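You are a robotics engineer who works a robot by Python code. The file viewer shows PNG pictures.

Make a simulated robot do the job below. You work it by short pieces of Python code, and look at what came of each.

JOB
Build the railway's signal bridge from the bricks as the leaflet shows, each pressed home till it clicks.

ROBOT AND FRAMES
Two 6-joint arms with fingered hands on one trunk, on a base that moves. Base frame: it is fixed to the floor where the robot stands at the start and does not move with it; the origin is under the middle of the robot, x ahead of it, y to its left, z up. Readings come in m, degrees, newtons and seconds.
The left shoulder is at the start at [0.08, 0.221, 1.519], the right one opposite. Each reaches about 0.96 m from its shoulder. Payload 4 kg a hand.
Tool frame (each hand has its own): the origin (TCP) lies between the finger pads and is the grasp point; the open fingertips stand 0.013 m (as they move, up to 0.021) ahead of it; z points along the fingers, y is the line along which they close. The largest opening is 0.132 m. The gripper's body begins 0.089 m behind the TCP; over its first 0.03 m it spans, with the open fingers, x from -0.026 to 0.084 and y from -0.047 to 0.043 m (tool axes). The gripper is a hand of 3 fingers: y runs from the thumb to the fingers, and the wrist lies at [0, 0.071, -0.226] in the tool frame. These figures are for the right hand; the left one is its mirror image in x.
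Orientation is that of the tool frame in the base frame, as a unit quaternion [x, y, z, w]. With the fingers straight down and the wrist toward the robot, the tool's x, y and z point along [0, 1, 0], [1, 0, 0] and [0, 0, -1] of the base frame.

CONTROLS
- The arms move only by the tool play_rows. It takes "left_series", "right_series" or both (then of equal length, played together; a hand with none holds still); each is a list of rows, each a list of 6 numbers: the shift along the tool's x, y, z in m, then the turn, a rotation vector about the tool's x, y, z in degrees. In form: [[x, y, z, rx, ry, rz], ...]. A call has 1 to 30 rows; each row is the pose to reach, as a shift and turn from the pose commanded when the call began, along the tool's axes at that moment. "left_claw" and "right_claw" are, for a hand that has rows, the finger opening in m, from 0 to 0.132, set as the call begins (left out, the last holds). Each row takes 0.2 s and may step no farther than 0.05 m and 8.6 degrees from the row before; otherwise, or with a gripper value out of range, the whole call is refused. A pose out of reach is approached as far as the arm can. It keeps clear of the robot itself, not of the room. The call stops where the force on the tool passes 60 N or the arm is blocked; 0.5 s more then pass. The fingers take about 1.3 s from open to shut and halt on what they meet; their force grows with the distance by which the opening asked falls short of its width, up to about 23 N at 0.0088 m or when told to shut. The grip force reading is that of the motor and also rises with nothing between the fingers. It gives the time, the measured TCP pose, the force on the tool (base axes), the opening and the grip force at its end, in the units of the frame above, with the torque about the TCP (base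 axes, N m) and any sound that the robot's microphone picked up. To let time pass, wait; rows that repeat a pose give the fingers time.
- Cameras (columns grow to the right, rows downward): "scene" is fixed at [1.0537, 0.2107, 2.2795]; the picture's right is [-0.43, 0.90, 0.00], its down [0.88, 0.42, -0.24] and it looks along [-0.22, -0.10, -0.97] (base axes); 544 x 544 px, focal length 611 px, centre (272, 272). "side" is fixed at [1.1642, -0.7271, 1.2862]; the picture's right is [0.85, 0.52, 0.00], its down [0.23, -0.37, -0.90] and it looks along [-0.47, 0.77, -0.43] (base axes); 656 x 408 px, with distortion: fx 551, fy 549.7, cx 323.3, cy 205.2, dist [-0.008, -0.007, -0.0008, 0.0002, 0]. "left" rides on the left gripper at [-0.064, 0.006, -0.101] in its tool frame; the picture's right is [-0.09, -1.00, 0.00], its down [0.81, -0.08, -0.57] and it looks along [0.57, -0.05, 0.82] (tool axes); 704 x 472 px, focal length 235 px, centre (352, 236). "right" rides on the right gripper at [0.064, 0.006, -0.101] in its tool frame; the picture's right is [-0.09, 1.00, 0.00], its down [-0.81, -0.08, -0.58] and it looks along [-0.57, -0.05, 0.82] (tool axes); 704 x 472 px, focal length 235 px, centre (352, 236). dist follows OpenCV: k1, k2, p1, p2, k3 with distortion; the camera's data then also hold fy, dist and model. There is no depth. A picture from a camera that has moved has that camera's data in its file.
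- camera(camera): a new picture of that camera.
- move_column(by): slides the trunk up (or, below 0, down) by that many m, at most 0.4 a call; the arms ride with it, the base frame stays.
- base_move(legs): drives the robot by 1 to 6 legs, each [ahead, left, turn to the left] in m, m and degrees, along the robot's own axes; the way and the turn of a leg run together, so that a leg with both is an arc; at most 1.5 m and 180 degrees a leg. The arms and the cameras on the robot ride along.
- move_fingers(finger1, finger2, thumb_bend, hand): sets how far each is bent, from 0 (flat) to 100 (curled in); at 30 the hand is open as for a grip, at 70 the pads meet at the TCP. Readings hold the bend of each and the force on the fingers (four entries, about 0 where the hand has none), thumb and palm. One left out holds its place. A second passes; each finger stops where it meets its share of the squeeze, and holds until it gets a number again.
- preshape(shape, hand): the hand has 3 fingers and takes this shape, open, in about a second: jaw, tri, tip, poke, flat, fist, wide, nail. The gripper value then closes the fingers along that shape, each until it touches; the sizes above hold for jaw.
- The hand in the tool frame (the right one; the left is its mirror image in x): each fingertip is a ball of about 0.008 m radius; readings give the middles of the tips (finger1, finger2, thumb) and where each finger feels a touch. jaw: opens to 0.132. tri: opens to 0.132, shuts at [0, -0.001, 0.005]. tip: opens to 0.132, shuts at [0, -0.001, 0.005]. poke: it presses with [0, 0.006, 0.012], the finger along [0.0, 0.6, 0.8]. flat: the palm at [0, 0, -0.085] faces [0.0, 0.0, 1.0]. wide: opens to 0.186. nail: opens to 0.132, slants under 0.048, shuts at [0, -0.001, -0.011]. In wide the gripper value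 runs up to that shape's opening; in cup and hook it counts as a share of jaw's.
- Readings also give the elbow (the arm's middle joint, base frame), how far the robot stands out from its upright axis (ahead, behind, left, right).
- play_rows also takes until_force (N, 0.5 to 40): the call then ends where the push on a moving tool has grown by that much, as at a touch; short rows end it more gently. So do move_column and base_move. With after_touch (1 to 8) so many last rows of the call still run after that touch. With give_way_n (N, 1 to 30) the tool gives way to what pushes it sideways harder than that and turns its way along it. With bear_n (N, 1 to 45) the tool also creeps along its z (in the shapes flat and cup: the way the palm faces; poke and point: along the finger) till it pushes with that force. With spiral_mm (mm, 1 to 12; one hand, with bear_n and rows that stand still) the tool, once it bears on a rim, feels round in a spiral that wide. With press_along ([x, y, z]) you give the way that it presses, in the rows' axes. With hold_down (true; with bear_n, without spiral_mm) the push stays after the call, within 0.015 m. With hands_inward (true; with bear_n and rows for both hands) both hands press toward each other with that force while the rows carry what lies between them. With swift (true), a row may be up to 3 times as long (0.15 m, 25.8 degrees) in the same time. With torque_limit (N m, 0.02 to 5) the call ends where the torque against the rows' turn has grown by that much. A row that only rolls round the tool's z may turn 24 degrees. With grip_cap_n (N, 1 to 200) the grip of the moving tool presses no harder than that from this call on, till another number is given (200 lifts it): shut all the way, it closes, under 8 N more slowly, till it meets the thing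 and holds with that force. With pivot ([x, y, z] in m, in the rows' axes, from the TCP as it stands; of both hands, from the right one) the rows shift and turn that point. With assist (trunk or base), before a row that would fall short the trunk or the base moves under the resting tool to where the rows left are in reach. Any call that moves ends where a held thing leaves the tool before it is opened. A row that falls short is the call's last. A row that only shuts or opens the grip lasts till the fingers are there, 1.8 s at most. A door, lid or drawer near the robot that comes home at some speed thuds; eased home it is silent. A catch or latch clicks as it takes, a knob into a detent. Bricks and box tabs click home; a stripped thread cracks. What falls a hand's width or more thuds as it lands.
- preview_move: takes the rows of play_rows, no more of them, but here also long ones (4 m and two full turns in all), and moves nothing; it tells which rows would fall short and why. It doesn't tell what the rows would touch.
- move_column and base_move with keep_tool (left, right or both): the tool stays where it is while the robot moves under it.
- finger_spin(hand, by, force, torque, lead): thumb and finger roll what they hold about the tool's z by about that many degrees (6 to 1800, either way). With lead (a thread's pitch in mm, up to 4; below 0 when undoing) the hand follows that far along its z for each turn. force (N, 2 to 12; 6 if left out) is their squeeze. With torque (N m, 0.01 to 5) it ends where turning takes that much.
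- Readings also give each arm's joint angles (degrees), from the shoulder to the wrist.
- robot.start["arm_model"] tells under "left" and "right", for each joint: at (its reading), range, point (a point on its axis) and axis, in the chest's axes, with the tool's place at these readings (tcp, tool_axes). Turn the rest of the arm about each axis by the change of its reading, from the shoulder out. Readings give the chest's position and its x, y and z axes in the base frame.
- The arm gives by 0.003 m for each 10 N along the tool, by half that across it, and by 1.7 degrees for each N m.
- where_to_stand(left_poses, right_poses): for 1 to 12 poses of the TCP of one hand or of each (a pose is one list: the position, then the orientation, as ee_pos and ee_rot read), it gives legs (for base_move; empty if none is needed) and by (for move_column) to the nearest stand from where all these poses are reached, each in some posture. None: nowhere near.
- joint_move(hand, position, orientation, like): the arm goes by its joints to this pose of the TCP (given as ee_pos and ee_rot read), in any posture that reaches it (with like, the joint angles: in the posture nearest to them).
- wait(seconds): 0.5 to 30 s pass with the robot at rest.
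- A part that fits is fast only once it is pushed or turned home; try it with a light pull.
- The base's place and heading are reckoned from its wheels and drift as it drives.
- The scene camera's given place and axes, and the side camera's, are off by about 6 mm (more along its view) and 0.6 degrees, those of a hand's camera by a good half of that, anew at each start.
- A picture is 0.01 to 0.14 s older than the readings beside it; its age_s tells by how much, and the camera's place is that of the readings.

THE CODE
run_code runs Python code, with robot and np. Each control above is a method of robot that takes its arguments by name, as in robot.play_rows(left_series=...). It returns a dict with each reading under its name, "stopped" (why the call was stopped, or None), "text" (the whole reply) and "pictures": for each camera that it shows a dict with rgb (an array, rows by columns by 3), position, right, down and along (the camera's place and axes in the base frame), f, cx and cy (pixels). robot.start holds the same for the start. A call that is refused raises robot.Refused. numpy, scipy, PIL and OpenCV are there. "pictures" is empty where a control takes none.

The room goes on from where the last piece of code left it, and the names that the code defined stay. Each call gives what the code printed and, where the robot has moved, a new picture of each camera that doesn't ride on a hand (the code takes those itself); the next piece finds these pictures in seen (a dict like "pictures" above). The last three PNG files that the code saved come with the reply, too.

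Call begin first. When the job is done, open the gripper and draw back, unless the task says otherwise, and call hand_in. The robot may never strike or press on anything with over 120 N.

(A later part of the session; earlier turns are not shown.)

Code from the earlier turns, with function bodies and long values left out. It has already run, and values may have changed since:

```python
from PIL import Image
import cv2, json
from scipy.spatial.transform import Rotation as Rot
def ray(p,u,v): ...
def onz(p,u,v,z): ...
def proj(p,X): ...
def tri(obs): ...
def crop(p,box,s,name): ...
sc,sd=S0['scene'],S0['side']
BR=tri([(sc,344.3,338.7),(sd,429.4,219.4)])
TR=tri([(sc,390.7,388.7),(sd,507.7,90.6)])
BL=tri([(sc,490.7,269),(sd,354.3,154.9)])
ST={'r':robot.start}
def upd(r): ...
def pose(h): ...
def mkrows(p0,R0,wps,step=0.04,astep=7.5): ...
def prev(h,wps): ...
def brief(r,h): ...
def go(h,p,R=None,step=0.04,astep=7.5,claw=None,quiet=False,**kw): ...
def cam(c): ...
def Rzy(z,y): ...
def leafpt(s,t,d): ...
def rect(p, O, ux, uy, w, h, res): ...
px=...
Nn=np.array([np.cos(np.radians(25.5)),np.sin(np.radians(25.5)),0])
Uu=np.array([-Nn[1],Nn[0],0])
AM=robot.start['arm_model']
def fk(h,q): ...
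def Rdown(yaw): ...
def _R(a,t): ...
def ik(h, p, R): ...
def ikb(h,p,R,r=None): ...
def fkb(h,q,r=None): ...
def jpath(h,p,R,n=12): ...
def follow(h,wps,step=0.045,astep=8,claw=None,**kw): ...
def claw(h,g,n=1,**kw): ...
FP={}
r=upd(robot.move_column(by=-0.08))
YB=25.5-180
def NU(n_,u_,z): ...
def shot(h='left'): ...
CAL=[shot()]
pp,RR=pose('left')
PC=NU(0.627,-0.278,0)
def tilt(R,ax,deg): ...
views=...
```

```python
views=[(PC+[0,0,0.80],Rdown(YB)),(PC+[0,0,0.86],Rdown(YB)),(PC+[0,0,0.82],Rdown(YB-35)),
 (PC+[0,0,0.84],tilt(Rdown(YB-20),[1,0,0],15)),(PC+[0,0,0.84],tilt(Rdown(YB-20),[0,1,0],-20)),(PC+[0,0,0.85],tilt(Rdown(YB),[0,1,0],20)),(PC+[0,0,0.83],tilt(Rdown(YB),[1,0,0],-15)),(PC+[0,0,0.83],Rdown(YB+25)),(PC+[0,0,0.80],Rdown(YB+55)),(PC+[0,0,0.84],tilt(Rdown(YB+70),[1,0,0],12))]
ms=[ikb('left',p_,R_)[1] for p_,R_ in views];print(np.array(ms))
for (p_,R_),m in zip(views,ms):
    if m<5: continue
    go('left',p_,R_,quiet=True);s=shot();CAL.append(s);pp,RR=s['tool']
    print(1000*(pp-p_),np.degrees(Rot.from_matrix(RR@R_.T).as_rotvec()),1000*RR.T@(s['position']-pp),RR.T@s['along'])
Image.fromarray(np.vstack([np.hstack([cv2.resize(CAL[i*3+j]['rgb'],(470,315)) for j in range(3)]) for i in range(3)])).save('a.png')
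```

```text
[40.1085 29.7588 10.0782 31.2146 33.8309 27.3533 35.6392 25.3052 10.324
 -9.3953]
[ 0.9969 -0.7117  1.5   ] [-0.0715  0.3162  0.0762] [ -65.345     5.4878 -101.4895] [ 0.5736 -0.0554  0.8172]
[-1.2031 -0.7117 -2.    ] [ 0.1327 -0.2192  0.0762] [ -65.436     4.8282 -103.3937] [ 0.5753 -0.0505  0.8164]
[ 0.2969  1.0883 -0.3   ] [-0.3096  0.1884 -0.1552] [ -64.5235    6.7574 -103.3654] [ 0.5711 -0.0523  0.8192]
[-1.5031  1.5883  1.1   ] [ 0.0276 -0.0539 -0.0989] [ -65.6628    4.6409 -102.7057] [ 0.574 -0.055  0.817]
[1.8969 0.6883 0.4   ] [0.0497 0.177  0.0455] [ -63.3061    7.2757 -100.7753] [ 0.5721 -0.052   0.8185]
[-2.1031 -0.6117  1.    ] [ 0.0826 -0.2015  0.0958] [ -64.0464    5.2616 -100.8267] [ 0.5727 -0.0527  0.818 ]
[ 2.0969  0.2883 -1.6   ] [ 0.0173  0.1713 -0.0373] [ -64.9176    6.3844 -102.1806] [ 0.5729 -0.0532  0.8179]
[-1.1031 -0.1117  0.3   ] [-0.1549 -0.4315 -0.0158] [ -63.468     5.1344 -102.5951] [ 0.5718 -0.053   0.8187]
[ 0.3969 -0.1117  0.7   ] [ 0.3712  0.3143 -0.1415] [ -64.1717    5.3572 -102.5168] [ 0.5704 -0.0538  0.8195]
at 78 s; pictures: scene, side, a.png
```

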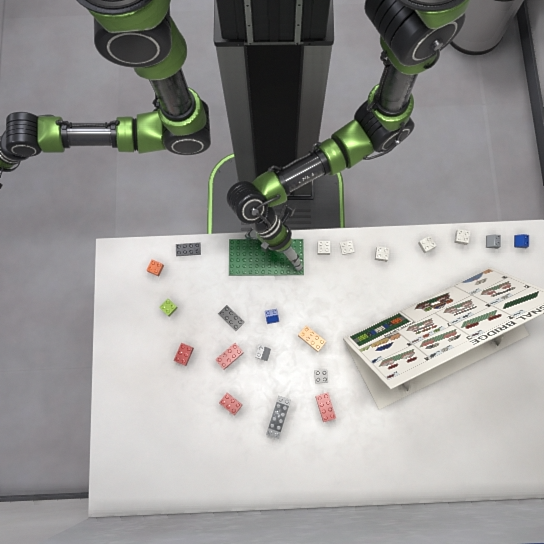

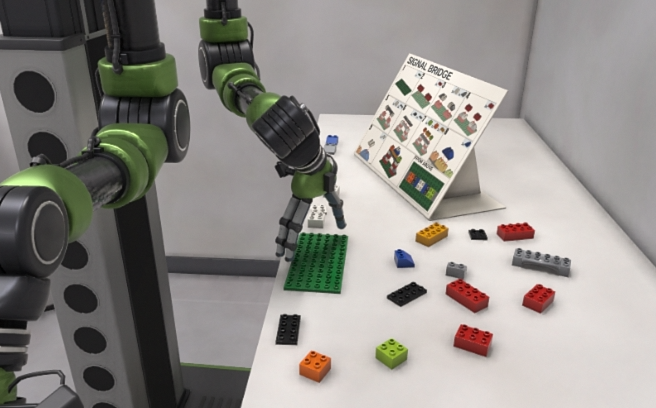

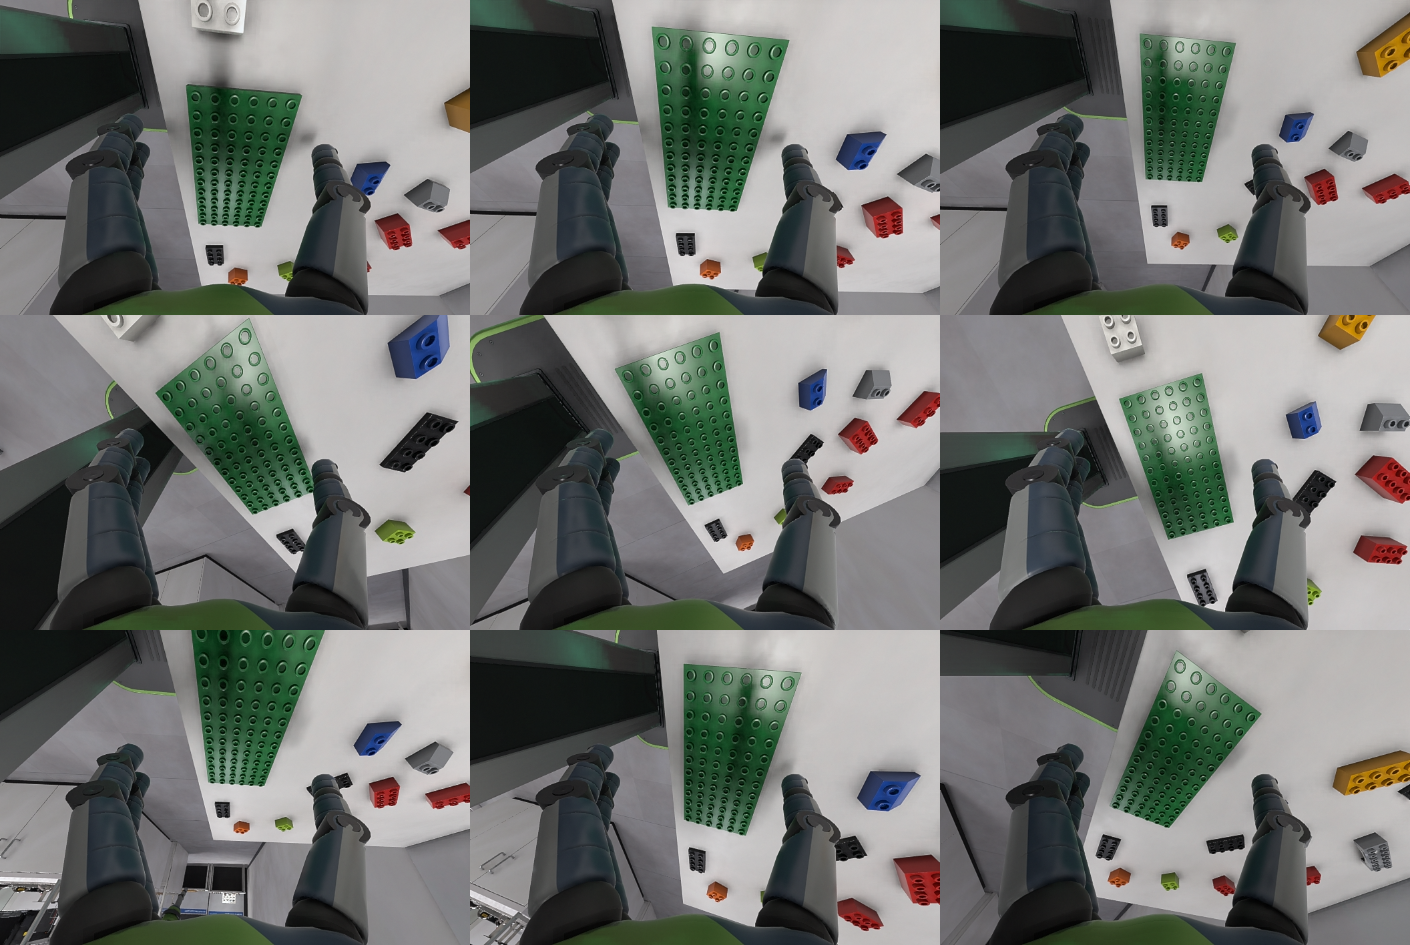

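```python
src = r'''
import numpy as np, cv2
from scipy.spatial.transform import Rotation as Rot
from scipy.ndimage import map_coordinates, gaussian_filter
from PIL import Image
G=dict(P=0.016,gap=0.0002,H=0.0192,HP=0.0064,HB=0.0064,ro=0.0047,ri=0.0031,sh=0.004,toe=0.004)
def T_(p,R=None):
    T=np.eye(4);T[:3,3]=p
    if R is not None:T[:3,:3]=R
    return T
def Rz(d): return Rot.from_euler('z',d,degrees=True).as_matrix()
def Tz(p,yaw): return T_(p,Rz(yaw))
def yawof(T): return np.degrees(np.arctan2(T[1,0],T[0,0]))
def inv(T): return np.linalg.inv(T)
def app(T,X): return X@T[:3,:3].T+T[:3,3]
def boxpl(x0,x1,y0,y1,z0,z1):
    return np.array([[1,0,0,x1],[-1,0,0,-x0],[0,1,0,y1],[0,-1,0,-y0],[0,0,1,z1],[0,0,-1,-z0]],float)
def model(kind,nx=2,ny=2,ds=0.001):
    P=G['P'];a=nx*P/2-G['gap']/2;b=ny*P/2-G['gap']/2
    h={'brick':G['H'],'slope':G['H'],'arch':G['H'],'plate':G['HP'],'base':G['HB']}[kind]
    X=[];D=[];L=[];sol=[]
    def seg(p,q,l):
        p=np.array(p,float);q=np.array(q,float);ln=np.linalg.norm(q-p);n=max(2,int(ln/ds))
        m=min(0.001/ln,0.25)
        for t in np.linspace(m,1-m,n):X.append(p+(q-p)*t);D.append((q-p)/ln);L.append(l)
    if kind=='slope': prof=[(-a,0),(a,0),(a,G['toe']),(0,h),(-a,h)]
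    elif kind=='arch': prof=None
    else: prof=[(-a,0),(a,0),(a,h),(-a,h)]
    if prof:
        for i,(x,z) in enumerate(prof):
            x2,z2=prof[(i+1)%len(prof)]
            l=0 if (z==h and z2==h) else (2 if (z==0 and z2==0) else 1)
            for y in(-b,b):seg((x,y,z),(x2,y,z2),l)
            seg((x,-b,z),(x,b,z),0 if z==h else (2 if z==0 else 1))
        pl=boxpl(-a,a,-b,b,0,h)
        if kind=='slope':
            nn=np.array([h-G['toe'],0,a]);nn/=np.linalg.norm(nn);pl=np.vstack([pl,list(nn)+[nn[2]*h]])
        sol.append(pl)
    else:
        for y in(-b,b):
            seg((-a,y,h),(a,y,h),0)
            for s in(-1,1):seg((s*a,y,0),(s*a,y,h),1);seg((s*a,y,0),(s*(a-P),y,0),2)
        for s in(-1,1):seg((s*a,-b,h),(s*a,b,h),0);seg((s*a,-b,0),(s*a,b,0),2)
        sol+=[boxpl(-a,a,-b,b,h*0.75,h),boxpl(-a,-a+P,-b,b,0,h),boxpl(a-P,a,-b,b,0,h)]
    st=[((i-(nx-1)/2)*P,(j-(ny-1)/2)*P) for i in range(nx) for j in range(ny)]
    if kind=='slope':st=[s for s in st if s[0]<0]
    an=np.arange(10)*2*np.pi/10
    for x,y in st:
        for r,z,l,n in((G['ro'],h+G['sh'],3,20),(G['ri'],h+G['sh'],4,14),(G['ro'],h,5,14)):
            for t in np.arange(n)*2*np.pi/n:
                X.append((x+r*np.cos(t),y+r*np.sin(t),z));D.append((-np.sin(t),np.cos(t),0));L.append(l)
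        sol.append(np.vstack([np.stack([np.cos(an),np.sin(an),0*an,x*np.cos(an)+y*np.sin(an)+G['ro']*0.96],1),[[0,0,1,h+G['sh']],[0,0,-1,-h]]]))
    return dict(X=np.array(X),D=np.array(D),L=np.array(L),sol=sol,h=h,nx=nx,ny=ny,kind=kind,studs=np.array([(x,y,h+G['sh']) for x,y in st]))
def solids(m,T):
    out=[]
    for pl in m['sol']:
        n=pl[:,:3]@T[:3,:3].T;out.append(np.hstack([n,(pl[:,3]+n@T[:3,3]-0.00012)[:,None]]))
    return out
def visible(X,C,sols):
    v=np.ones(len(X),bool);d=C-X
    for pl in sols:
        num=pl[:,3]-X@pl[:,:3].T;den=d@pl[:,:3].T
        with np.errstate(divide='ignore',invalid='ignore'):t=num/den
        t1=np.where(den>1e-12,t,np.inf).min(1);t0=np.where(den<-1e-12,t,-np.inf).max(1)
        par=((np.abs(den)<=1e-12)&(num<0)).any(1)
        v&=~((t1>np.maximum(t0,0))&(t0<1)&~par)
    return v
def Tcam(p):
    R=np.stack([p['right'],p['down'],p['along']],1);u,s,vt=np.linalg.svd(R);return T_(p['position'],u@vt)
def pj(p,Xc): return np.stack([p['cx']+p['f']*Xc[:,0]/Xc[:,2],p['cy']+p['f']*Xc[:,1]/Xc[:,2]],1)-0.5
def gimg(p,s):
    k=('g',s)
    if k not in p:
        im=np.log(p['rgb'].astype(np.float32)+25)
        p[k]=[(gaussian_filter(im[...,c],s,order=(0,1)),gaussian_filter(im[...,c],s,order=(1,0))) for c in range(3)]
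    return p[k]
def gn(p,s,uv,nr):
    c=[uv[...,1],uv[...,0]];o=0
    for gx,gy in gimg(p,s):o=o+(map_coordinates(gx,c,order=1,mode='nearest')*nr[...,0]+map_coordinates(gy,c,order=1,mode='nearest')*nr[...,1])**2
    return np.sqrt(o)
def pts(p,Tc,m,T,occ=(),mask=None,labels=(0,1,2,3,4,5)):
    X=app(T,m['X']);v=np.isin(m['L'],labels);Xc=app(inv(Tc),X);v&=Xc[:,2]>0.02
    uv=pj(p,Xc);H,W=p['rgb'].shape[:2];v&=(uv[:,0]>3)&(uv[:,0]<W-4)&(uv[:,1]>3)&(uv[:,1]<H-4)
    i=np.where(v)[0]
    if mask is None:mask=p.get('mask')
    if mask is not None:i=i[~mask[np.round(uv[i,1]).astype(int),np.round(uv[i,0]).astype(int)]]
    so=solids(m,T)
    for mo,To in occ:so+=solids(mo,To)
    return i[visible(X[i],Tc[:3,3],so)]
def uvn(p,Tc,m,T,i):
    M=inv(Tc)@T;Xc=app(M,m['X'][i]);uv=pj(p,Xc);t=pj(p,Xc+1e-5*m['D'][i]@M[:3,:3].T)-uv
    t/=np.linalg.norm(t,axis=1,keepdims=True)+1e-15
    return uv,np.stack([-t[:,1],t[:,0]],1)
def dT(T,x,c=None):
    c=T[:3,3] if c is None else c
    R=Rot.from_rotvec(x[3:]).as_matrix();return T_(c+x[:3]-R@c,R)@T
def match(p,Tc,m,T,i,rng,s):
    uv,nr=uvn(p,Tc,m,T,i);o=np.arange(-rng,rng+0.01,0.25)
    g=gn(p,s,uv[:,None]+o[None,:,None]*nr[:,None],np.repeat(nr[:,None],len(o),1))
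    pk=np.zeros_like(g,bool);pk[:,1:-1]=(g[:,1:-1]>=g[:,:-2])&(g[:,1:-1]>g[:,2:])
    sc=np.where(pk,np.sqrt(g)*np.exp(-0.5*(o/(rng*0.7))**2),0);k=np.clip(sc.argmax(1),1,len(o)-2);a=np.arange(len(i))
    y0,y1,y2=g[a,k-1],g[a,k],g[a,k+1];off=o[k]+0.25*np.clip(0.5*(y0-y2)/(y0-2*y1+y2-1e-12),-1,1)
    w=np.where(sc.max(1)>0,np.minimum(y1/0.08,1),0)
    return uv+off[:,None]*nr,nr,w,off
def fit(views,items,dof=(0,1,5),occ=(),sched=((3,1.0),(2,0.8),(1.5,0.7),(1.25,0.7),(1.25,0.7)),labels=(0,1,2,3,4),T=None,prior=None):
    """views: [(p,Tc)], items: [(model,Tlocal)] rigid under T"""
    dof=list(dof);Ti=T.copy()
    for rng,s in sched:
        obs=[]
        for p,Tc in views:
            for k,(m,Tl) in enumerate(items):
                oc=list(occ)+[(mm,T@tt) for j,(mm,tt) in enumerate(items) if j!=k]
                i=pts(p,Tc,m,T@Tl,oc,labels=labels)
                if len(i):
                    tg,nr,w,off=match(p,Tc,m,T@Tl,i,rng,s);obs.append((p,inv(Tc),app(Tl,m['X'][i]),tg,nr,w,m['L'][i]))
        res=lambda T:np.concatenate([((pj(p,app(Ci@T,X))-tg)*nr).sum(1) for p,Ci,X,tg,nr,w,l in obs])
        W=np.concatenate([o[5] for o in obs])
        for it in range(4):
            r=res(T);J=np.stack([(res(dT(T,np.eye(6)[d]*1e-6))-r)/1e-6 for d in dof],1)
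            w=W/(1+(r/(rng*0.35))**2);A=J.T@(J*w[:,None]);b=-J.T@(r*w)
            if prior is not None:
                e=np.concatenate([T[:3,3]-Ti[:3,3],Rot.from_matrix(T[:3,:3]@Ti[:3,:3].T).as_rotvec()])[dof];pw=1/np.array(prior)[dof]**2
                A=A+np.diag(pw);b=b-pw*e
            x=np.zeros(6);x[dof]=np.linalg.solve(A,b);T=dT(T,x)
    r=res(T)
    return T,dict(rms=float(np.sqrt((w*r*r).sum()/w.sum())),n=len(r),inl=float(((np.abs(r)<0.6)&(W>0.2)).mean()),sd=np.sqrt(np.diag(np.linalg.inv(A))),obs=obs)
def score(p,Tc,m,T,i,s):
    uv,nr=uvn(p,Tc,m,T,i);g=gn(p,s,uv,nr);return np.sqrt(g).mean()
def coarse(p,Tc,m,T,rxy=0.008,sxy=0.001,ryaw=8,syaw=2,s=1.2,occ=(),labels=(0,1,2,3,4),sub=1):
    i=pts(p,Tc,m,T,occ,labels=labels)[::sub];best=(-1,None)
    o=np.arange(-rxy,rxy+1e-9,sxy);dx,dy=np.meshgrid(o,o);d=np.stack([dx.ravel(),dy.ravel(),0*dx.ravel()],1);Ci=inv(Tc)
    for y in np.arange(-ryaw,ryaw+1e-9,syaw):
        Ty=dT(T,np.array([0,0,0,0,0,np.radians(y)]));uv,nr=uvn(p,Tc,m,Ty,i)
        Xc=app(Ci@Ty,m['X'][i])[None]+(d@Ci[:3,:3].T)[:,None]
        U=pj(p,Xc.reshape(-1,3)).reshape(len(d),-1,2)
        sc=np.sqrt(gn(p,s,U,nr[None])).mean(1);k=sc.argmax()
        if sc[k]>best[0]:best=(sc[k],T_(d[k])@Ty)
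    return best[1],best[0]
def overlay(p,Tc,items,s=5,box=None,pad=14,gamma=0.7,labels=(0,1,2,3,4),cols=((255,0,255),(0,255,255),(255,255,0),(255,0,0)),occ=()):
    U=[]
    for k,(m,T) in enumerate(items):
        i=pts(p,Tc,m,T,list(occ)+[x for j,x in enumerate(items) if j!=k],labels=labels);U.append(uvn(p,Tc,m,T,i)[0])
    if box is None:
        A=np.vstack(U);box=(max(0,int(A[:,0].min())-pad),max(0,int(A[:,1].min())-pad),min(p['rgb'].shape[1],int(A[:,0].max())+pad),min(p['rgb'].shape[0],int(A[:,1].max())+pad))
    im=p['rgb'][box[1]:box[3],box[0]:box[2]];im=(255*(im/255.)**gamma).astype(np.uint8)
    im=cv2.resize(im,None,fx=s,fy=s,interpolation=cv2.INTER_CUBIC)
    for k,uv in enumerate(U):
        for u,v in uv:cv2.circle(im,(int(((u+0.5-box[0])*s-0.5)*16),int(((v+0.5-box[1])*s-0.5)*16)),14,cols[k%len(cols)],-1,cv2.LINE_AA,4)
    return im
def save(ims,name='a.png'):
    if not isinstance(ims,list):ims=[ims]
    h=max(i.shape[0] for i in ims);Image.fromarray(np.hstack([np.pad(i,((0,h-i.shape[0]),(0,4),(0,0))) for i in ims])).save(name)
'''
open('vis.py','w').write(src);exec(src)
mb=model('base',12,6)
p=CAL[0]
# plate frame: x along -U (left to right as the robot sees it), y along +N
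obj=np.array([[-.088,-.04,0],[-.088,.04,0],[.088,.04,0],[.088,-.04,0]])+[0,0,G['HB']+G['sh']]
img=np.array([[586,292],[874,316],[773,676],[608,670]])/2
K=np.array([[p['f'],0,p['cx']],[0,p['f'],p['cy']],[0,0,1]])
ok,rv,tv=cv2.solvePnP(obj,img,K,None,flags=cv2.SOLVEPNP_IPPE)
TP=Tcam(p)@T_(tv.ravel(),cv2.Rodrigues(rv)[0]);print(TP,yawof(TP))
TP,inf=fit([(p,Tcam(p))],[(mb,np.eye(4))],range(6),T=TP);print(TP,yawof(TP),inf['rms'],inf['inl'])
save(overlay(p,Tcam(p),[(mb,TP)],s=6))
```

```text
[[ 0.7646  0.5255 -0.3732  0.7028]
 [ 0.4324 -0.8476 -0.3077  0.0022]
 [-0.478   0.0739 -0.8752  0.7804]
 [ 0.      0.      0.      1.    ]] 29.488221899473356
[[ 0.7689  0.5383 -0.3451  0.7024]
 [ 0.4472 -0.8385 -0.3115 -0.0006]
 [-0.4571  0.0852 -0.8853  0.7791]
 [ 0.      0.      0.      1.    ]] 30.181283167973582 0.4228983189927113 0.2709677419354839
at 78 s; pictures: a.png
```

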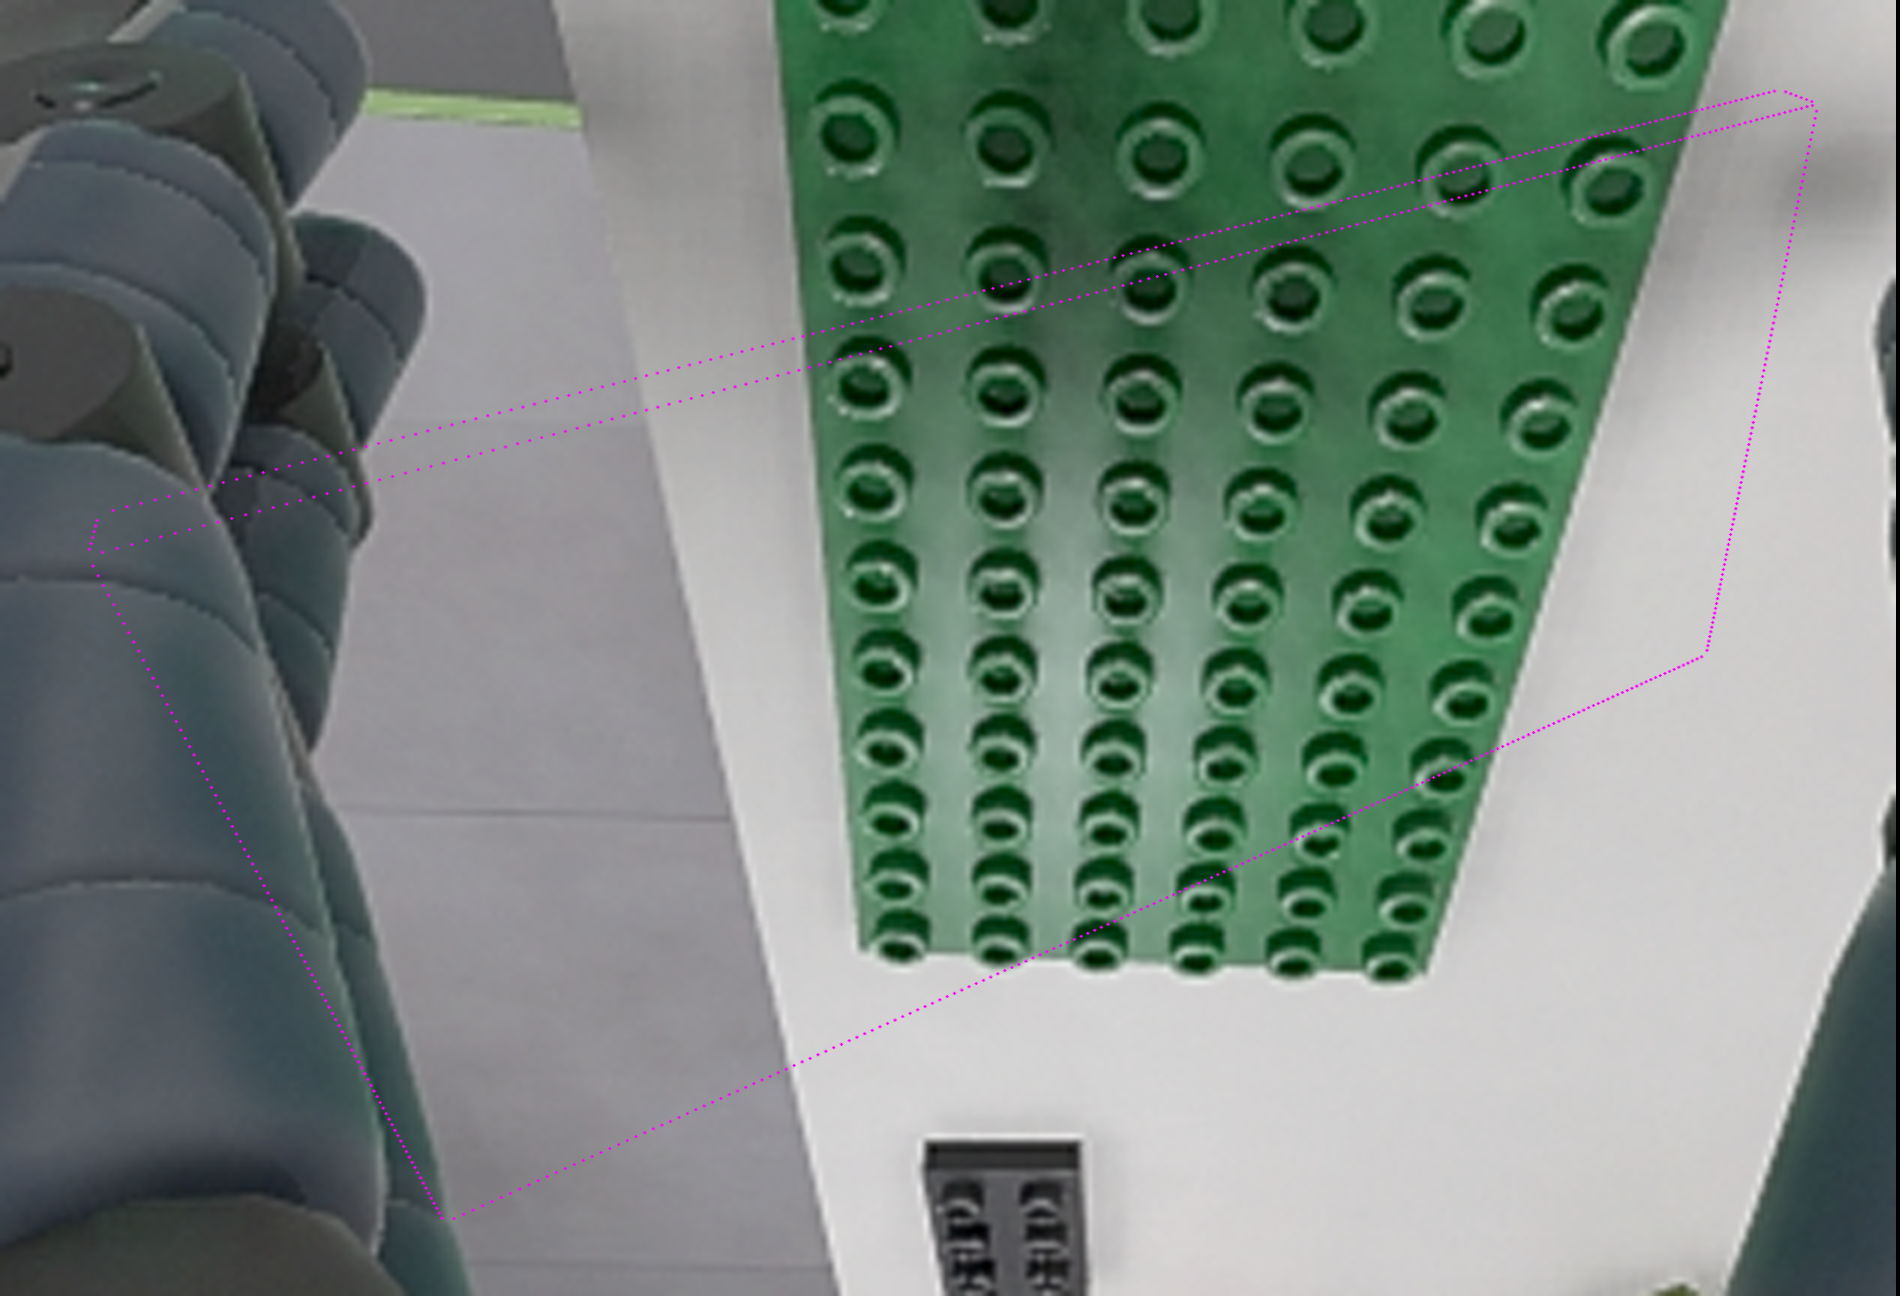

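```python
ok,rv,tv=cv2.solvePnP(obj,img,K,None,flags=cv2.SOLVEPNP_SQPNP)
TP=Tcam(p)@T_(tv.ravel(),cv2.Rodrigues(rv)[0]);print(TP,yawof(TP))
TP,inf=fit([(p,Tcam(p))],[(mb,np.eye(4))],range(6),T=TP);print(TP,yawof(TP),inf['rms'],inf['inl'])
save(overlay(p,Tcam(p),[(mb,TP)],s=6,box=(275,120,460,260)))
```

```text
[[ 0.4434  0.8963  0.0019  0.7028]
 [-0.8963  0.4434  0.0105  0.0019]
 [ 0.0086 -0.0063  0.9999  0.7593]
 [ 0.      0.      0.      1.    ]] -63.67661324593003
[[ 0.4431  0.8965 -0.0008  0.7028]
 [-0.8965  0.4431  0.0067  0.0016]
 [ 0.0064 -0.0022  1.      0.7592]
 [ 0.      0.      0.      1.    ]] -63.698935959352625 0.3243784121950499 0.7217165149544863
at 78 s; pictures: a.png
```

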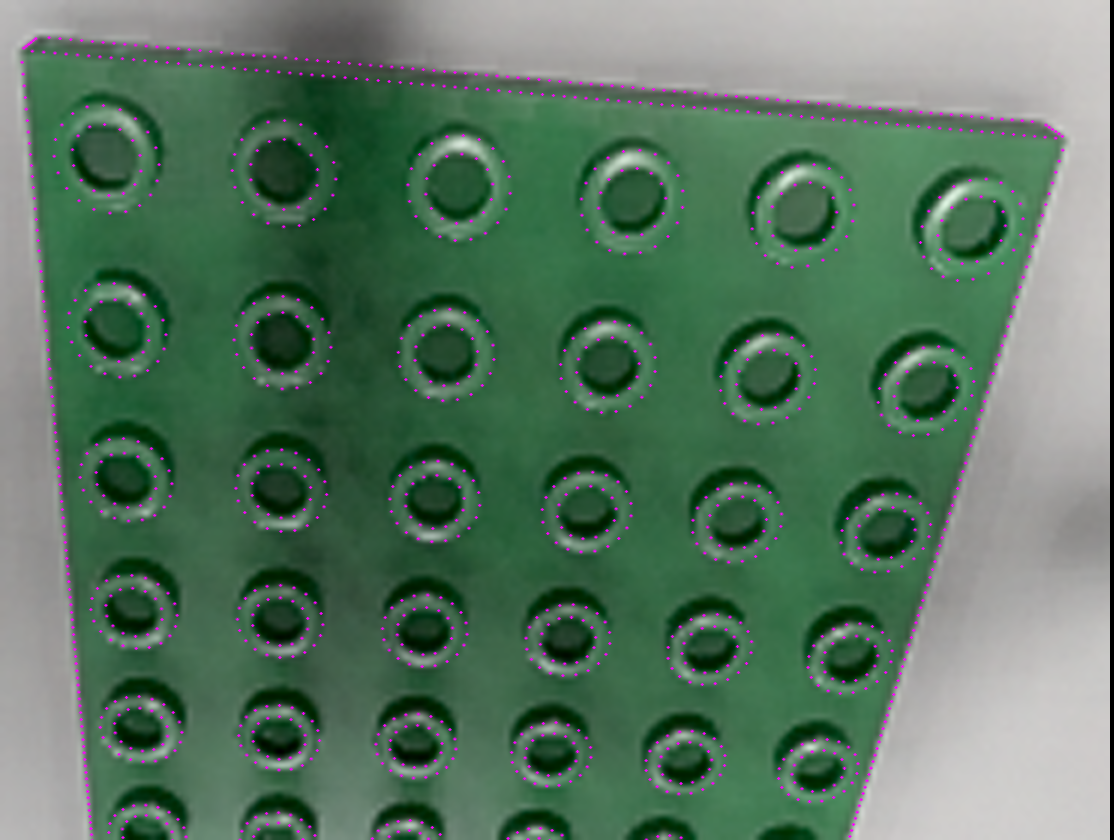

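```python
src=src.replace("im=np.log(p['rgb'].astype(np.float32)+25)","im=p['rgb'].astype(np.float32)/100")
open('vis.py','w').write(src);exec(src)
for p in CAL:
    for k in [k for k in p if isinstance(k,tuple)]: del p[k]
from scipy.optimize import least_squares
def fingermask(p):
    # open jaw, fixed polygons
    m=np.zeros((472,704),np.uint8)
    cv2.fillPoly(m,[np.array([[175,165],[218,170],[228,225],[218,300],[245,420],[430,420],[463,215],[505,210],[560,300],[555,472],[70,472],[95,240]])],1);return m>0
FM=fingermask(p)
TS=[]
for p in CAL:
    p['mask']=FM;Tc=Tcam(p)
    T,s=coarse(p,Tc,mb,TP,rxy=0.007,ryaw=1,syaw=1,sub=5)
    T,inf=fit([(p,Tc)],[(mb,np.eye(4))],range(6),T=T,sched=((3,1),(2,.8),(2,.8),(2,.8),(1.5,.7),(1.25,.7),(1.25,.7)));TS.append(T)
    print(T[:3,3],round(yawof(T),2),T[:2,2],round(inf['rms'],3),round(inf['inl'],2))
```

```text
[0.7028 0.0016 0.7594] -63.7 [-0.0014  0.0076] 0.318 0.75
[0.7023 0.0016 0.7597] -63.46 [-0.0011  0.0043] 0.326 0.76
[0.7024 0.0017 0.7618] -63.72 [0.0047 0.0018] 0.311 0.79
[0.7019 0.0031 0.7602] -63.56 [-0.0038  0.001 ] 0.312 0.79
[0.7022 0.0035 0.7604] -63.64 [0.0028 0.0042] 0.315 0.78
[0.7014 0.002  0.7593] -63.53 [ 0.0049 -0.0005] 0.307 0.81
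[0.7029 0.0008 0.7599] -63.65 [-0.0008  0.0044] 0.32 0.75
[0.703  0.002  0.7611] -63.37 [-0.0057 -0.0015] 0.33 0.76
[0.704  0.0014 0.7604] -63.51 [0.004  0.0044] 0.302 0.8
[0.7049 0.0019 0.7606] -63.4 [0.0035 0.0033] 0.306 0.79
at 78 s; pictures: none, as the robot has not moved
```

```python
def E_(x): return T_(x[:3],Rot.from_rotvec(x[3:6]).as_matrix())
def heres(x,use='cam',scale=True):
    E=E_(x);s=1+x[6] if scale else 1;Tp=Tz(x[7:10],x[10]);o=[]
    for p,T in zip(CAL,TS):
        M=inv(Tcam(p))@T;M[:3,3]*=s
        B=Tcam(p) if use=='cam' else T_(*p['tool'])@TC0
        W=B@E@M
        o.append(np.concatenate([1000*(W[:3,3]-Tp[:3,3]),np.degrees(Rot.from_matrix(W[:3,:3]@Tp[:3,:3].T).as_rotvec())*2]))
    return np.array(o)
Ms=[inv(T_(*p['tool']))@Tcam(p) for p in CAL]
TC0=T_(np.mean([M[:3,3] for M in Ms],0),Rot.from_matrix([M[:3,:3] for M in Ms]).mean().as_matrix());print(TC0)
for use in ['tool','cam']:
  for scale in [True,False]:
    so=least_squares(lambda x:heres(x,use,scale).ravel(),np.r_[np.zeros(7),.703,.002,.76,-63.5],x_scale=[1e-3]*10+[0.1])
    print(use,scale,so.x[:3]*1000,np.degrees(so.x[3:6]),so.x[6:],heres(so.x,use,scale).std(0))
print(heres(so.x,'cam',False))
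```

```text
[[-0.0926  0.8145  0.5727 -0.0646]
 [-0.9957 -0.076  -0.053   0.0056]
 [ 0.0003 -0.5752  0.818  -0.1022]
 [ 0.      0.      0.      1.    ]]
tool True [ 1.6934 -0.7178 -0.0558] [0.0753 0.1027 0.0631] [  0.0077   0.7044   0.0029   0.7585 -63.5458] [0.6283 0.5611 0.53   0.2874 0.3942 0.1946]
tool False [ 1.6787 -0.7308  0.8216] [0.0747 0.0978 0.0669] [  1.2145   0.7042   0.003    0.7591 -63.5515] [0.6417 0.5281 0.5744 0.2867 0.3945 0.1948]
cam True [ 1.6764 -0.4928 -2.2209] [ 0.0882  0.2411 -0.1319] [  0.0114   0.7043   0.0038   0.7598 -63.3115] [0.2879 0.511  0.6351 0.3224 0.434  0.2134]
cam False [ 1.6609 -0.5152 -0.9136] [ 0.0871  0.233  -0.1255] [ -8.5016   0.7041   0.004    0.7606 -63.3213] [0.2658 0.4936 0.7078 0.3209 0.4335 0.2135]
[[ 0.2337 -0.1009 -0.9146 -0.6039 -0.2729 -0.2834]
 [-0.4147 -0.2079 -0.5977 -0.2217 -0.2425  0.1888]
 [-0.2095 -0.0081  1.493   0.0584  0.4198 -0.3199]
 [ 0.2213  0.1413 -0.0096  0.0392 -0.6867  0.006 ]
 [ 0.0577  1.0496  0.7258 -0.3976  0.1121 -0.1346]
 [-0.4432 -0.5532 -0.5295  0.2879  0.2081 -0.0427]
 [ 0.0826 -0.8883 -0.7962 -0.3087 -0.0451 -0.1322]
 [ 0.3312  0.2933  0.2594  0.5486 -0.7153  0.3009]
 [ 0.2453 -0.0085  0.1126 -0.2133  0.4728  0.1019]
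 [-0.1044  0.2827  0.2568 -0.1247  0.5559  0.3153]]
at 78 s; pictures: none, as the robot has not moved
```

```python
xt=least_squares(lambda x:heres(x,'tool',False).ravel(),np.r_[np.zeros(7),.703,.002,.76,-63.5],x_scale=[1e-3]*10+[0.1]).x
xc=so.x
TCE=TC0@E_(xt);EC=E_(xc)
ZT=0.7598
TB=Tz([0.7042,0.0035,ZT],-63.45)
def Tavg(Ts): return T_(np.mean([M[:3,3] for M in Ts],0),Rot.from_matrix([M[:3,:3] for M in Ts]).mean().as_matrix())
def shot(h='left'):
    p=cam(h);p['tool']=pose(h);p['gap']=ST['r'][h+'_finger_gap'];p['tips']=ST['r'][h+'_fingertips']
    if h=='left':
        p['T']=Tavg([T_(*p['tool'])@TCE,Tcam(p)@EC]);p['Tt']=p['T']@inv(TCE)
        if p['gap']>0.125:p['mask']=FM
    else: p['T']=Tcam(p)
    return p
spec={'orange':('brick',2,2,-30),'lime':('brick',2,2,46),'k4a':('plate',4,2,91),'k4b':('plate',4,2,46),'blueA':('slope',2,2,7),'r3a':('brick',3,2,-20),'r4a':('brick',4,2,-52),'greyA':('slope',2,2,72),'yellow':('brick',4,2,50),'k2':('plate',2,2,2),'r3b':('brick',3,2,52),'arch':('arch',6,2,-15),'r4b':('brick',4,2,14),'w1':('brick',2,2,0),'wp':('plate',2,2,15),'w2':('brick',2,2,-8),'w3':('brick',2,2,30),'w4':('brick',2,2,-10),'greyB':('slope',2,2,-90),'blueB':('slope',2,2,-88)}
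MD={k:model(*v[:3]) for k,v in spec.items()}
pl0=onz(sc,*px['plate'],ZT+0.006)
PT={}
for k in spec:
    q=onz(sc,*px[k],ZT+MD[k]['h']*0.8);q=Rz(1.0)@(q-pl0)+TB[:3,3];q[2]=ZT;PT[k]=Tz(q,26.5+spec[k][3])
sv=[(NU(0.84,-0.33,0.86),Rdown(YB+20)),(NU(0.95,-0.27,0.86),Rdown(YB+40))]
for p_,R_ in sv: print(ikb('left',p_,R_))
go('left',*sv[0]);SV=[shot()]
save(overlay(SV[0],SV[0]['T'],[(MD[k],PT[k]) for k in spec],s=2,box=(0,0,704,472),labels=(0,1,2)))
```

```text
(array([ -40.614 ,   12.5094,    0.    ,   84.2607,  -34.5882,  -76.6286,
       -118.3209]), np.float64(38.3713646078979))
(array([ -29.1907,   26.3646,    0.    ,   63.9012,  -37.7226,  -76.4797,
       -107.3042]), np.float64(38.52028930660988))
t=79.5 stop=None pos=[0.8994 0.0633 0.8604] F=[-0.2, -0.1, 1.0] gap=0.1316 gf=0.1 J=[-40.8, 11.9, 0.0, 85.5, -34.6, -77.3, -118.5] {}
at 80 s; pictures: scene, side, a.png
```

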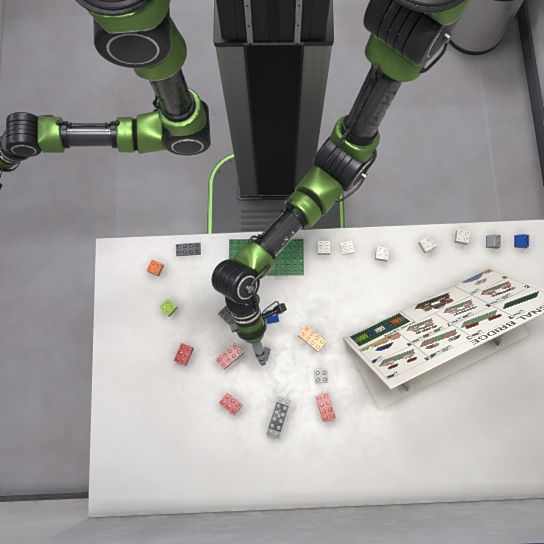

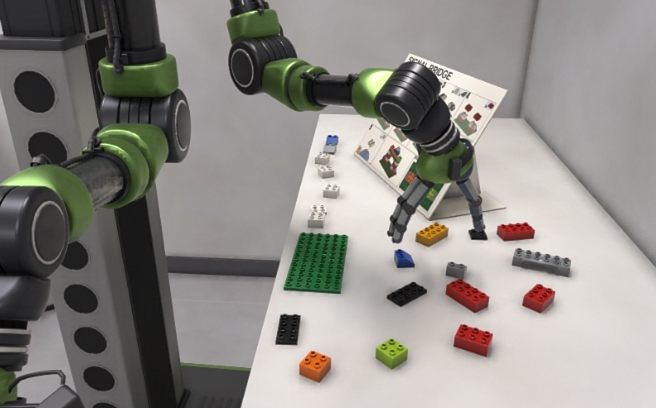

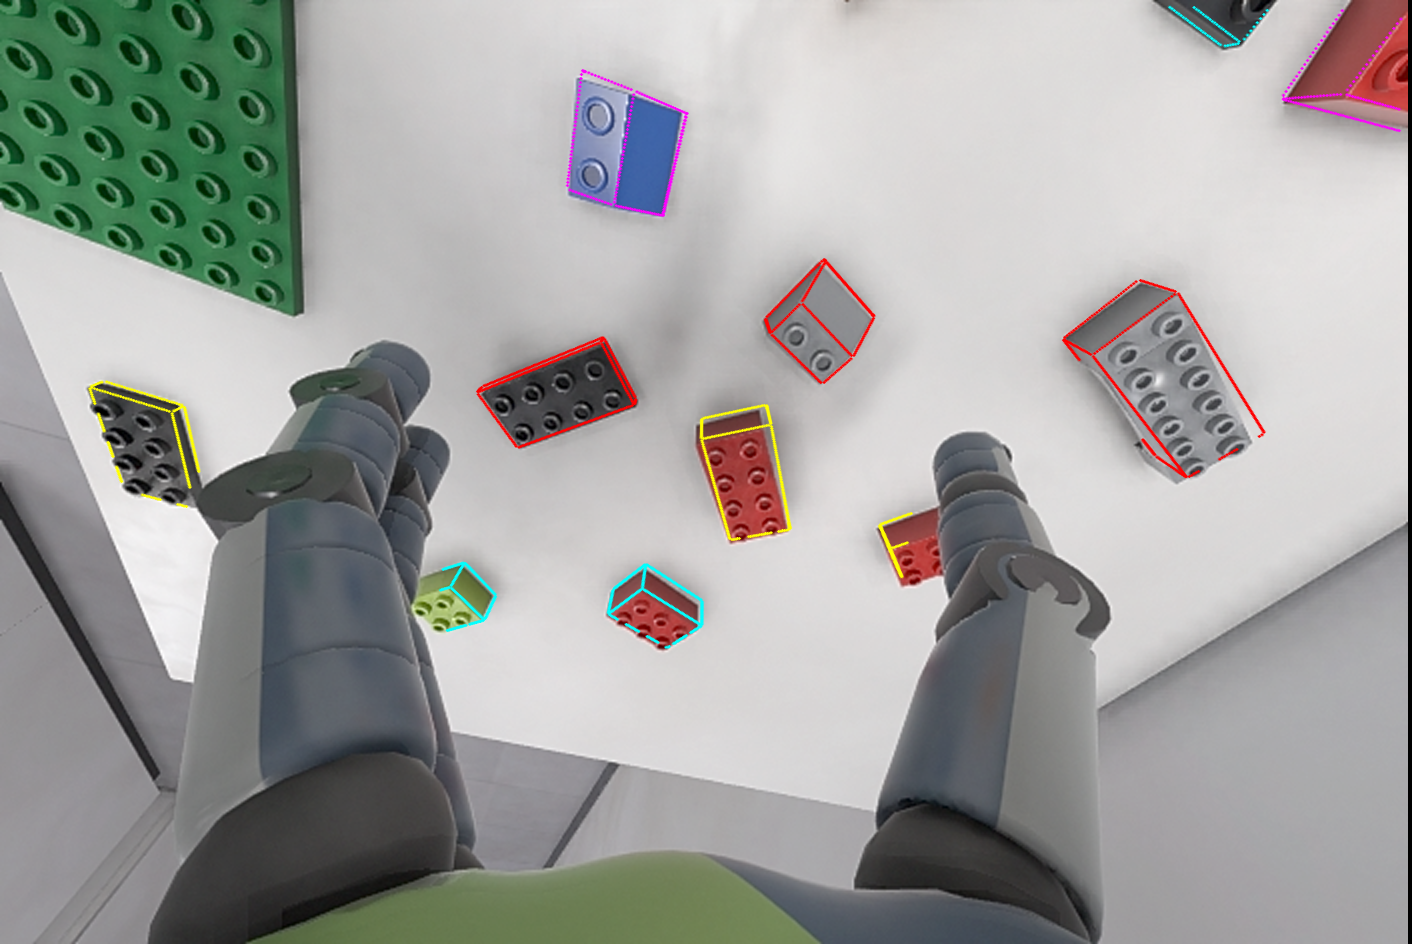

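```python
def locate(p,k,rxy=0.005,ryaw=6,occ=()):
    T,s=coarse(p,p['T'],MD[k],PT[k],rxy=rxy,ryaw=ryaw,syaw=1.5,occ=occ)
    T,inf=fit([(p,p['T'])],[(MD[k],np.eye(4))],(0,1,5),T=T,occ=occ,sched=((2,.8),(1.5,.7),(1.25,.7),(1.25,.7)))
    print(k,'moved',np.round(1000*(T[:2,3]-PT[k][:2,3]),1),round(yawof(T)-yawof(PT[k]),1),'rms %.2f inl %.2f'%(inf['rms'],inf['inl']))
    PT[k]=T;return inf
for k in ['blueA','greyA','k4b','r4a','r3a','arch','lime']: locate(SV[0],k)
save([overlay(SV[0],SV[0]['T'],[(MD[k],PT[k])],s=5,pad=6) for k in ['greyA','k4b','r4a']])
fx=lambda q:np.r_[(Rz(1.0)@(q-pl0)+TB[:3,3])[:2],q[2]+0.012]
LF=[fx(BL),fx(BR),fx(TR),fx(BL+TR-BR)]
LFP=np.array([LF[0]+(LF[1]-LF[0])*a+(LF[3]-LF[0])*b*1.05 for a in np.linspace(0,1,30) for b in np.linspace(0,1,22)])
def handsph(gap=0.06):
    o=gap/2+0.008
    return [((0,o,0),.022),((0,-o,0),.012),((0,o+.02,-.03),.028),((0,-o-.02,-.03),.016),((0,.05,-.07),.03),((0,-.045,-.07),.02),((0,0,-.12),.055),((-.07,.006,-.11),.03),((0,.04,-.18),.055),((0,.071,-.226),.075)]
def clear(p,R,gap=0.06):
    S=[(p+R@np.array(c),r) for c,r in handsph(gap)]
    q,m=ikb('left',p,R)
    if q is not None:
        M=AM['left'];e=np.array(M['point'][3])
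        for i in (1,0): c=np.array(M['point'][i]);e=c+_R(M['axis'][i],q[i]-M['at'][i])@(e-c)
        e=np.array(ST['r']['chest axes']).T@e+ST['r']['chest position'];w_=S[-1][0]
        S+=[(w_+(e-w_)*t,0.065) for t in (.2,.4,.6,.8,1)]
    return min(np.linalg.norm(LFP-c,axis=1).min()-r for c,r in S)
def options(k):
    out=[]
    for a in ([90,270,0,180] if MD[k]['nx']==2 and MD[k]['kind']!='slope' else [90,270]):
        y=(yawof(PT[k])+a+180)%360-180;R=Rdown(y);p=PT[k][:3,3]+[0,0,0.018]
        ms=[min(ikb('left',p+[0,0,-dz],R)[1],ikb('left',p+[0,0,0.06-dz],R)[1]) for dz in (0.14,0.07,0,-0.07,-0.14)]
        out.append('a%d yaw %.0f m=%s clr %.3f'%(a,y,np.round(ms).astype(int),clear(p,R)))
    print(k,' | '.join(out))
for k in spec: options(k)
```

```text
blueA moved [ 0.2 -1.2] 3.2 rms 0.26 inl 0.91
greyA moved [-0.2 -1.6] 1.0 rms 0.22 inl 0.90
k4b moved [1.5 0.1] -0.1 rms 0.29 inl 0.72
r4a moved [ 0.7 -3.1] 2.5 rms 0.31 inl 0.82
r3a moved [ 1.1 -3.5] -2.1 rms 0.33 inl 0.79
arch moved [ 1.2 -2.2] -3.2 rms 0.32 inl 0.74
lime moved [-0.7 -1.9] 0.3 rms 0.27 inl 0.82
orange a90 yaw 86 m=[-99 -99  41  36  27] clr 0.399 | a270 yaw -94 m=[-99 -99 -99 -99  -7] clr 0.440 | a0 yaw -4 m=[-99 -99 -99 -99 -14] clr 0.474 | a180 yaw 176 m=[-99 -99  38  34  29] clr 0.429
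lime a90 yaw 163 m=[-99 -99   9   6   5] clr 0.380 | a270 yaw -17 m=[-99 -99 -99 -99 -99] clr 0.408 | a0 yaw 73 m=[-99 -99 -99  26  17] clr 0.371 | a180 yaw -107 m=[-99 -99 -99  16   6] clr 0.390
k4a a90 yaw -152 m=[-99  32  32  23  14] clr 0.398 | a270 yaw 28 m=[-99 -99   7  -2 -10] clr 0.391
k4b a90 yaw 162 m=[-3 -4 -5 -5 -6] clr 0.226 | a270 yaw -18 m=[-99 -99  -7 -20 -31] clr 0.252
blueA a90 yaw 127 m=[40 51 42 32 22] clr 0.124 | a270 yaw -53 m=[-99   6  -5 -15 -24] clr 0.136
r3a a90 yaw 94 m=[-99 -99 -99 -99  28] clr 0.305 | a270 yaw -86 m=[-99 -99 -99 -99 -99] clr 0.338
r4a a90 yaw 67 m=[-99 -99 -99  11   2] clr 0.213 | a270 yaw -113 m=[-99 -99  27  25  16] clr 0.234
greyA a90 yaw -171 m=[-99  12   9   6   5] clr 0.130 | a270 yaw 9 m=[-99 -99 -99 -16 -27] clr 0.175
yellow a90 yaw 166 m=[36 28 23 19 15] clr 0.027 | a270 yaw -14 m=[-99   1 -12 -23 -33] clr 0.058
k2 a90 yaw 118 m=[-99 -99  30  21  12] clr -0.020 | a270 yaw -62 m=[-99 -99  15   5  -3] clr 0.032 | a0 yaw 28 m=[-99 -99 -99 -15 -27] clr 0.037 | a180 yaw -152 m=[-99  16  12   9   7] clr -0.007
r3b a90 yaw 168 m=[-99 -99 -99   4   3] clr 0.208 | a270 yaw -12 m=[-99 -99 -99 -99 -99] clr 0.251
arch a90 yaw 98 m=[-99 -99 -99 -99  19] clr 0.098 | a270 yaw -82 m=[-99 -99 -99 -99 -99] clr 0.155
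r4b a90 yaw 130 m=[-99 -99 -99  32  24] clr -0.032 | a270 yaw -50 m=[-99 -99 -99 -99   1] clr 0.065
w1 a90 yaw 116 m=[43 38 27 15  5] clr 0.183 | a270 yaw -64 m=[ 16   6  -4 -14 -23] clr 0.202 | a0 yaw 26 m=[  5  -6 -17 -29 -40] clr 0.163 | a180 yaw -154 m=[37 33 23 12  1] clr 0.175
wp a90 yaw 132 m=[40 36 25 13  3] clr 0.159 | a270 yaw -48 m=[ 16   6  -4 -13 -23] clr 0.193 | a0 yaw 42 m=[  5  -6 -17 -28 -40] clr 0.136 | a180 yaw -138 m=[34 30 22 10 -1] clr 0.148
w2 a90 yaw 108 m=[ 18   8  -1 -11 -20] clr 0.109 | a270 yaw -72 m=[42 34 25 16  5] clr 0.121 | a0 yaw 18 m=[  4  -7 -18 -30 -42] clr 0.094 | a180 yaw -162 m=[37 32 23 11  0] clr 0.106
w3 a90 yaw 146 m=[ 22  13   3  -6 -15] clr 0.089 | a270 yaw -34 m=[37 28 20 11  1] clr 0.109 | a0 yaw 56 m=[  3  -9 -20 -32 -44] clr 0.062 | a180 yaw -124 m=[25 19 15 12  3] clr 0.074
w4 a90 yaw 106 m=[  5  -7 -19 -30 -40] clr 0.066 | a270 yaw -74 m=[38 31 25 20 11] clr 0.078 | a0 yaw 16 m=[ 19   9  -1 -10 -19] clr 0.052 | a180 yaw -164 m=[36 35 26 17  8] clr 0.064
greyB a90 yaw 26 m=[ 20   8  -2 -11 -19] clr 0.010 | a270 yaw -154 m=[34 34 31 22 13] clr 0.022
blueB a90 yaw 28 m=[-99  13   3  -6 -15] clr 0.044 | a270 yaw -152 m=[27 32 32 23 14] clr 0.060
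at 80 s; pictures: a.png
```

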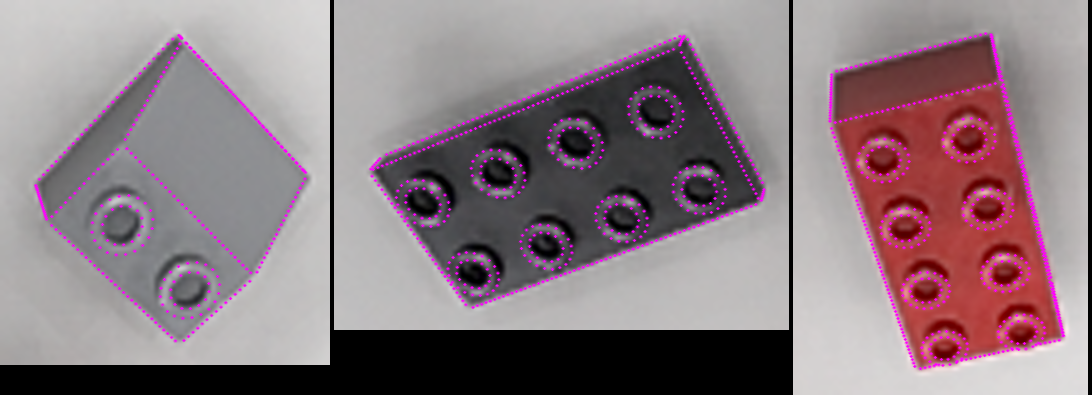

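```python
def relmove(Tnow,Ttgt,step=0.02,astep=6,extra=0,claw=None,quiet=True,**kw):
    rows=mkrows(Tnow[:3,3],Tnow[:3,:3],[(Ttgt[:3,3],Ttgt[:3,:3])],step,astep)
    rows+= [rows[-1]]*extra
    a={'left_series':rows}
    if claw is not None:a['left_claw']=claw
    r=upd(robot.play_rows(**a,**kw))
    if not quiet or r['stopped']:brief(r,'left')
    return r
def travel(p,R,zs=None,claw=None):
    # straight-down hand, via safe height, cylindrical about the shoulder
    p=np.array(p,float);p0,R0=pose('left');zs=max(p0[2],p[2]) if zs is None else zs
    C=np.array(ST['r']['chest axes']).T;S=C@np.array(AM['left']['point'][1])+ST['r']['chest position']
    def cyl(p,R):
        d=p-S;az=np.degrees(np.arctan2(d[1],d[0]));hd=ST['r']['robot x, y, heading'][2];az=(az-hd+180)%360-180+hd
        return np.array([az,np.hypot(d[0],d[1]),(np.degrees(np.arctan2(R[1,1],R[0,1]))-az+180)%360-180])
    a,b=cyl(p0,R0),cyl(p,R);w=[]
    if zs>p0[2]+0.003:w.append((np.r_[p0[:2],zs],R0))
    n=int(max(2,abs(b[2]+b[0]-a[2]-a[0])/7.5+1,np.linalg.norm(p[:2]-p0[:2])/0.04+1));mid=[]
    for i in range(1,n+1):
        c=a+(b-a)*i/n;mid.append((np.array([S[0]+c[1]*np.cos(np.radians(c[0])),S[1]+c[1]*np.sin(np.radians(c[0])),zs]),Rdown(c[0]+c[2])))
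    ms=[ikb('left',*x)[1] for x in mid];cl=min(clear(*x) for x in mid)
    assert min(ms)>1,('margin',np.round(ms))
    assert cl>0.01,('leaflet',cl)
    return follow('left',w+mid+[(p,R)],claw=claw)
def gpose(k,a,dz=None,dx=0.0):
    dz=0.019 if dz is None else dz
    return T_(app(PT[k],np.array([dx,0,dz])),Rdown(yawof(PT[k])+a))
k='r4a';Tg=gpose(k,270)
travel(Tg[:3,3]+[0,0,0.035],Tg[:3,:3],claw=0.06)
p=shot();locate(p,k,0.004,3)
Tg=gpose(k,270)
relmove(p['Tt'],Tg,step=0.008,until_force=4,quiet=False)
p2=shot();locate(p2,k,0.002,1.5);print(inv(p2['Tt'])@PT[k])
save([overlay(p,p['T'],[(MD[k],PT[k])],s=4,pad=30),overlay(p2,p2['T'],[(MD[k],PT[k])],s=4,pad=40)])
```

```text
t=81.2 stop=None pos=[0.9708 0.035  0.8114] F=[-0.4, 0.8, -0.5] gap=0.0569 gf=0.0 J=[-42.8, 31.8, 0.0, 47.4, -40.6, -77.3, -87.7] {}
r4a moved [-0.5  1. ] -0.1 rms 0.39 inl 0.70
t=83.8 stop=None pos=[0.97   0.0358 0.7783] F=[0.1, 0.0, 1.0] gap=0.0594 gf=0.0 J=[-42.9, 35.6, 0.0, 34.7, -42.7, -70.8, -82.1] {}
r4a moved [-0.9  0.2] 0.4 rms 0.41 inl 0.57
[[ 1.     -0.0078 -0.0041  0.0002]
 [-0.0078 -1.     -0.0018  0.0007]
 [-0.0041  0.0018 -1.      0.0193]
 [ 0.      0.      0.      1.    ]]
at 84 s; pictures: scene, side, a.png
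```

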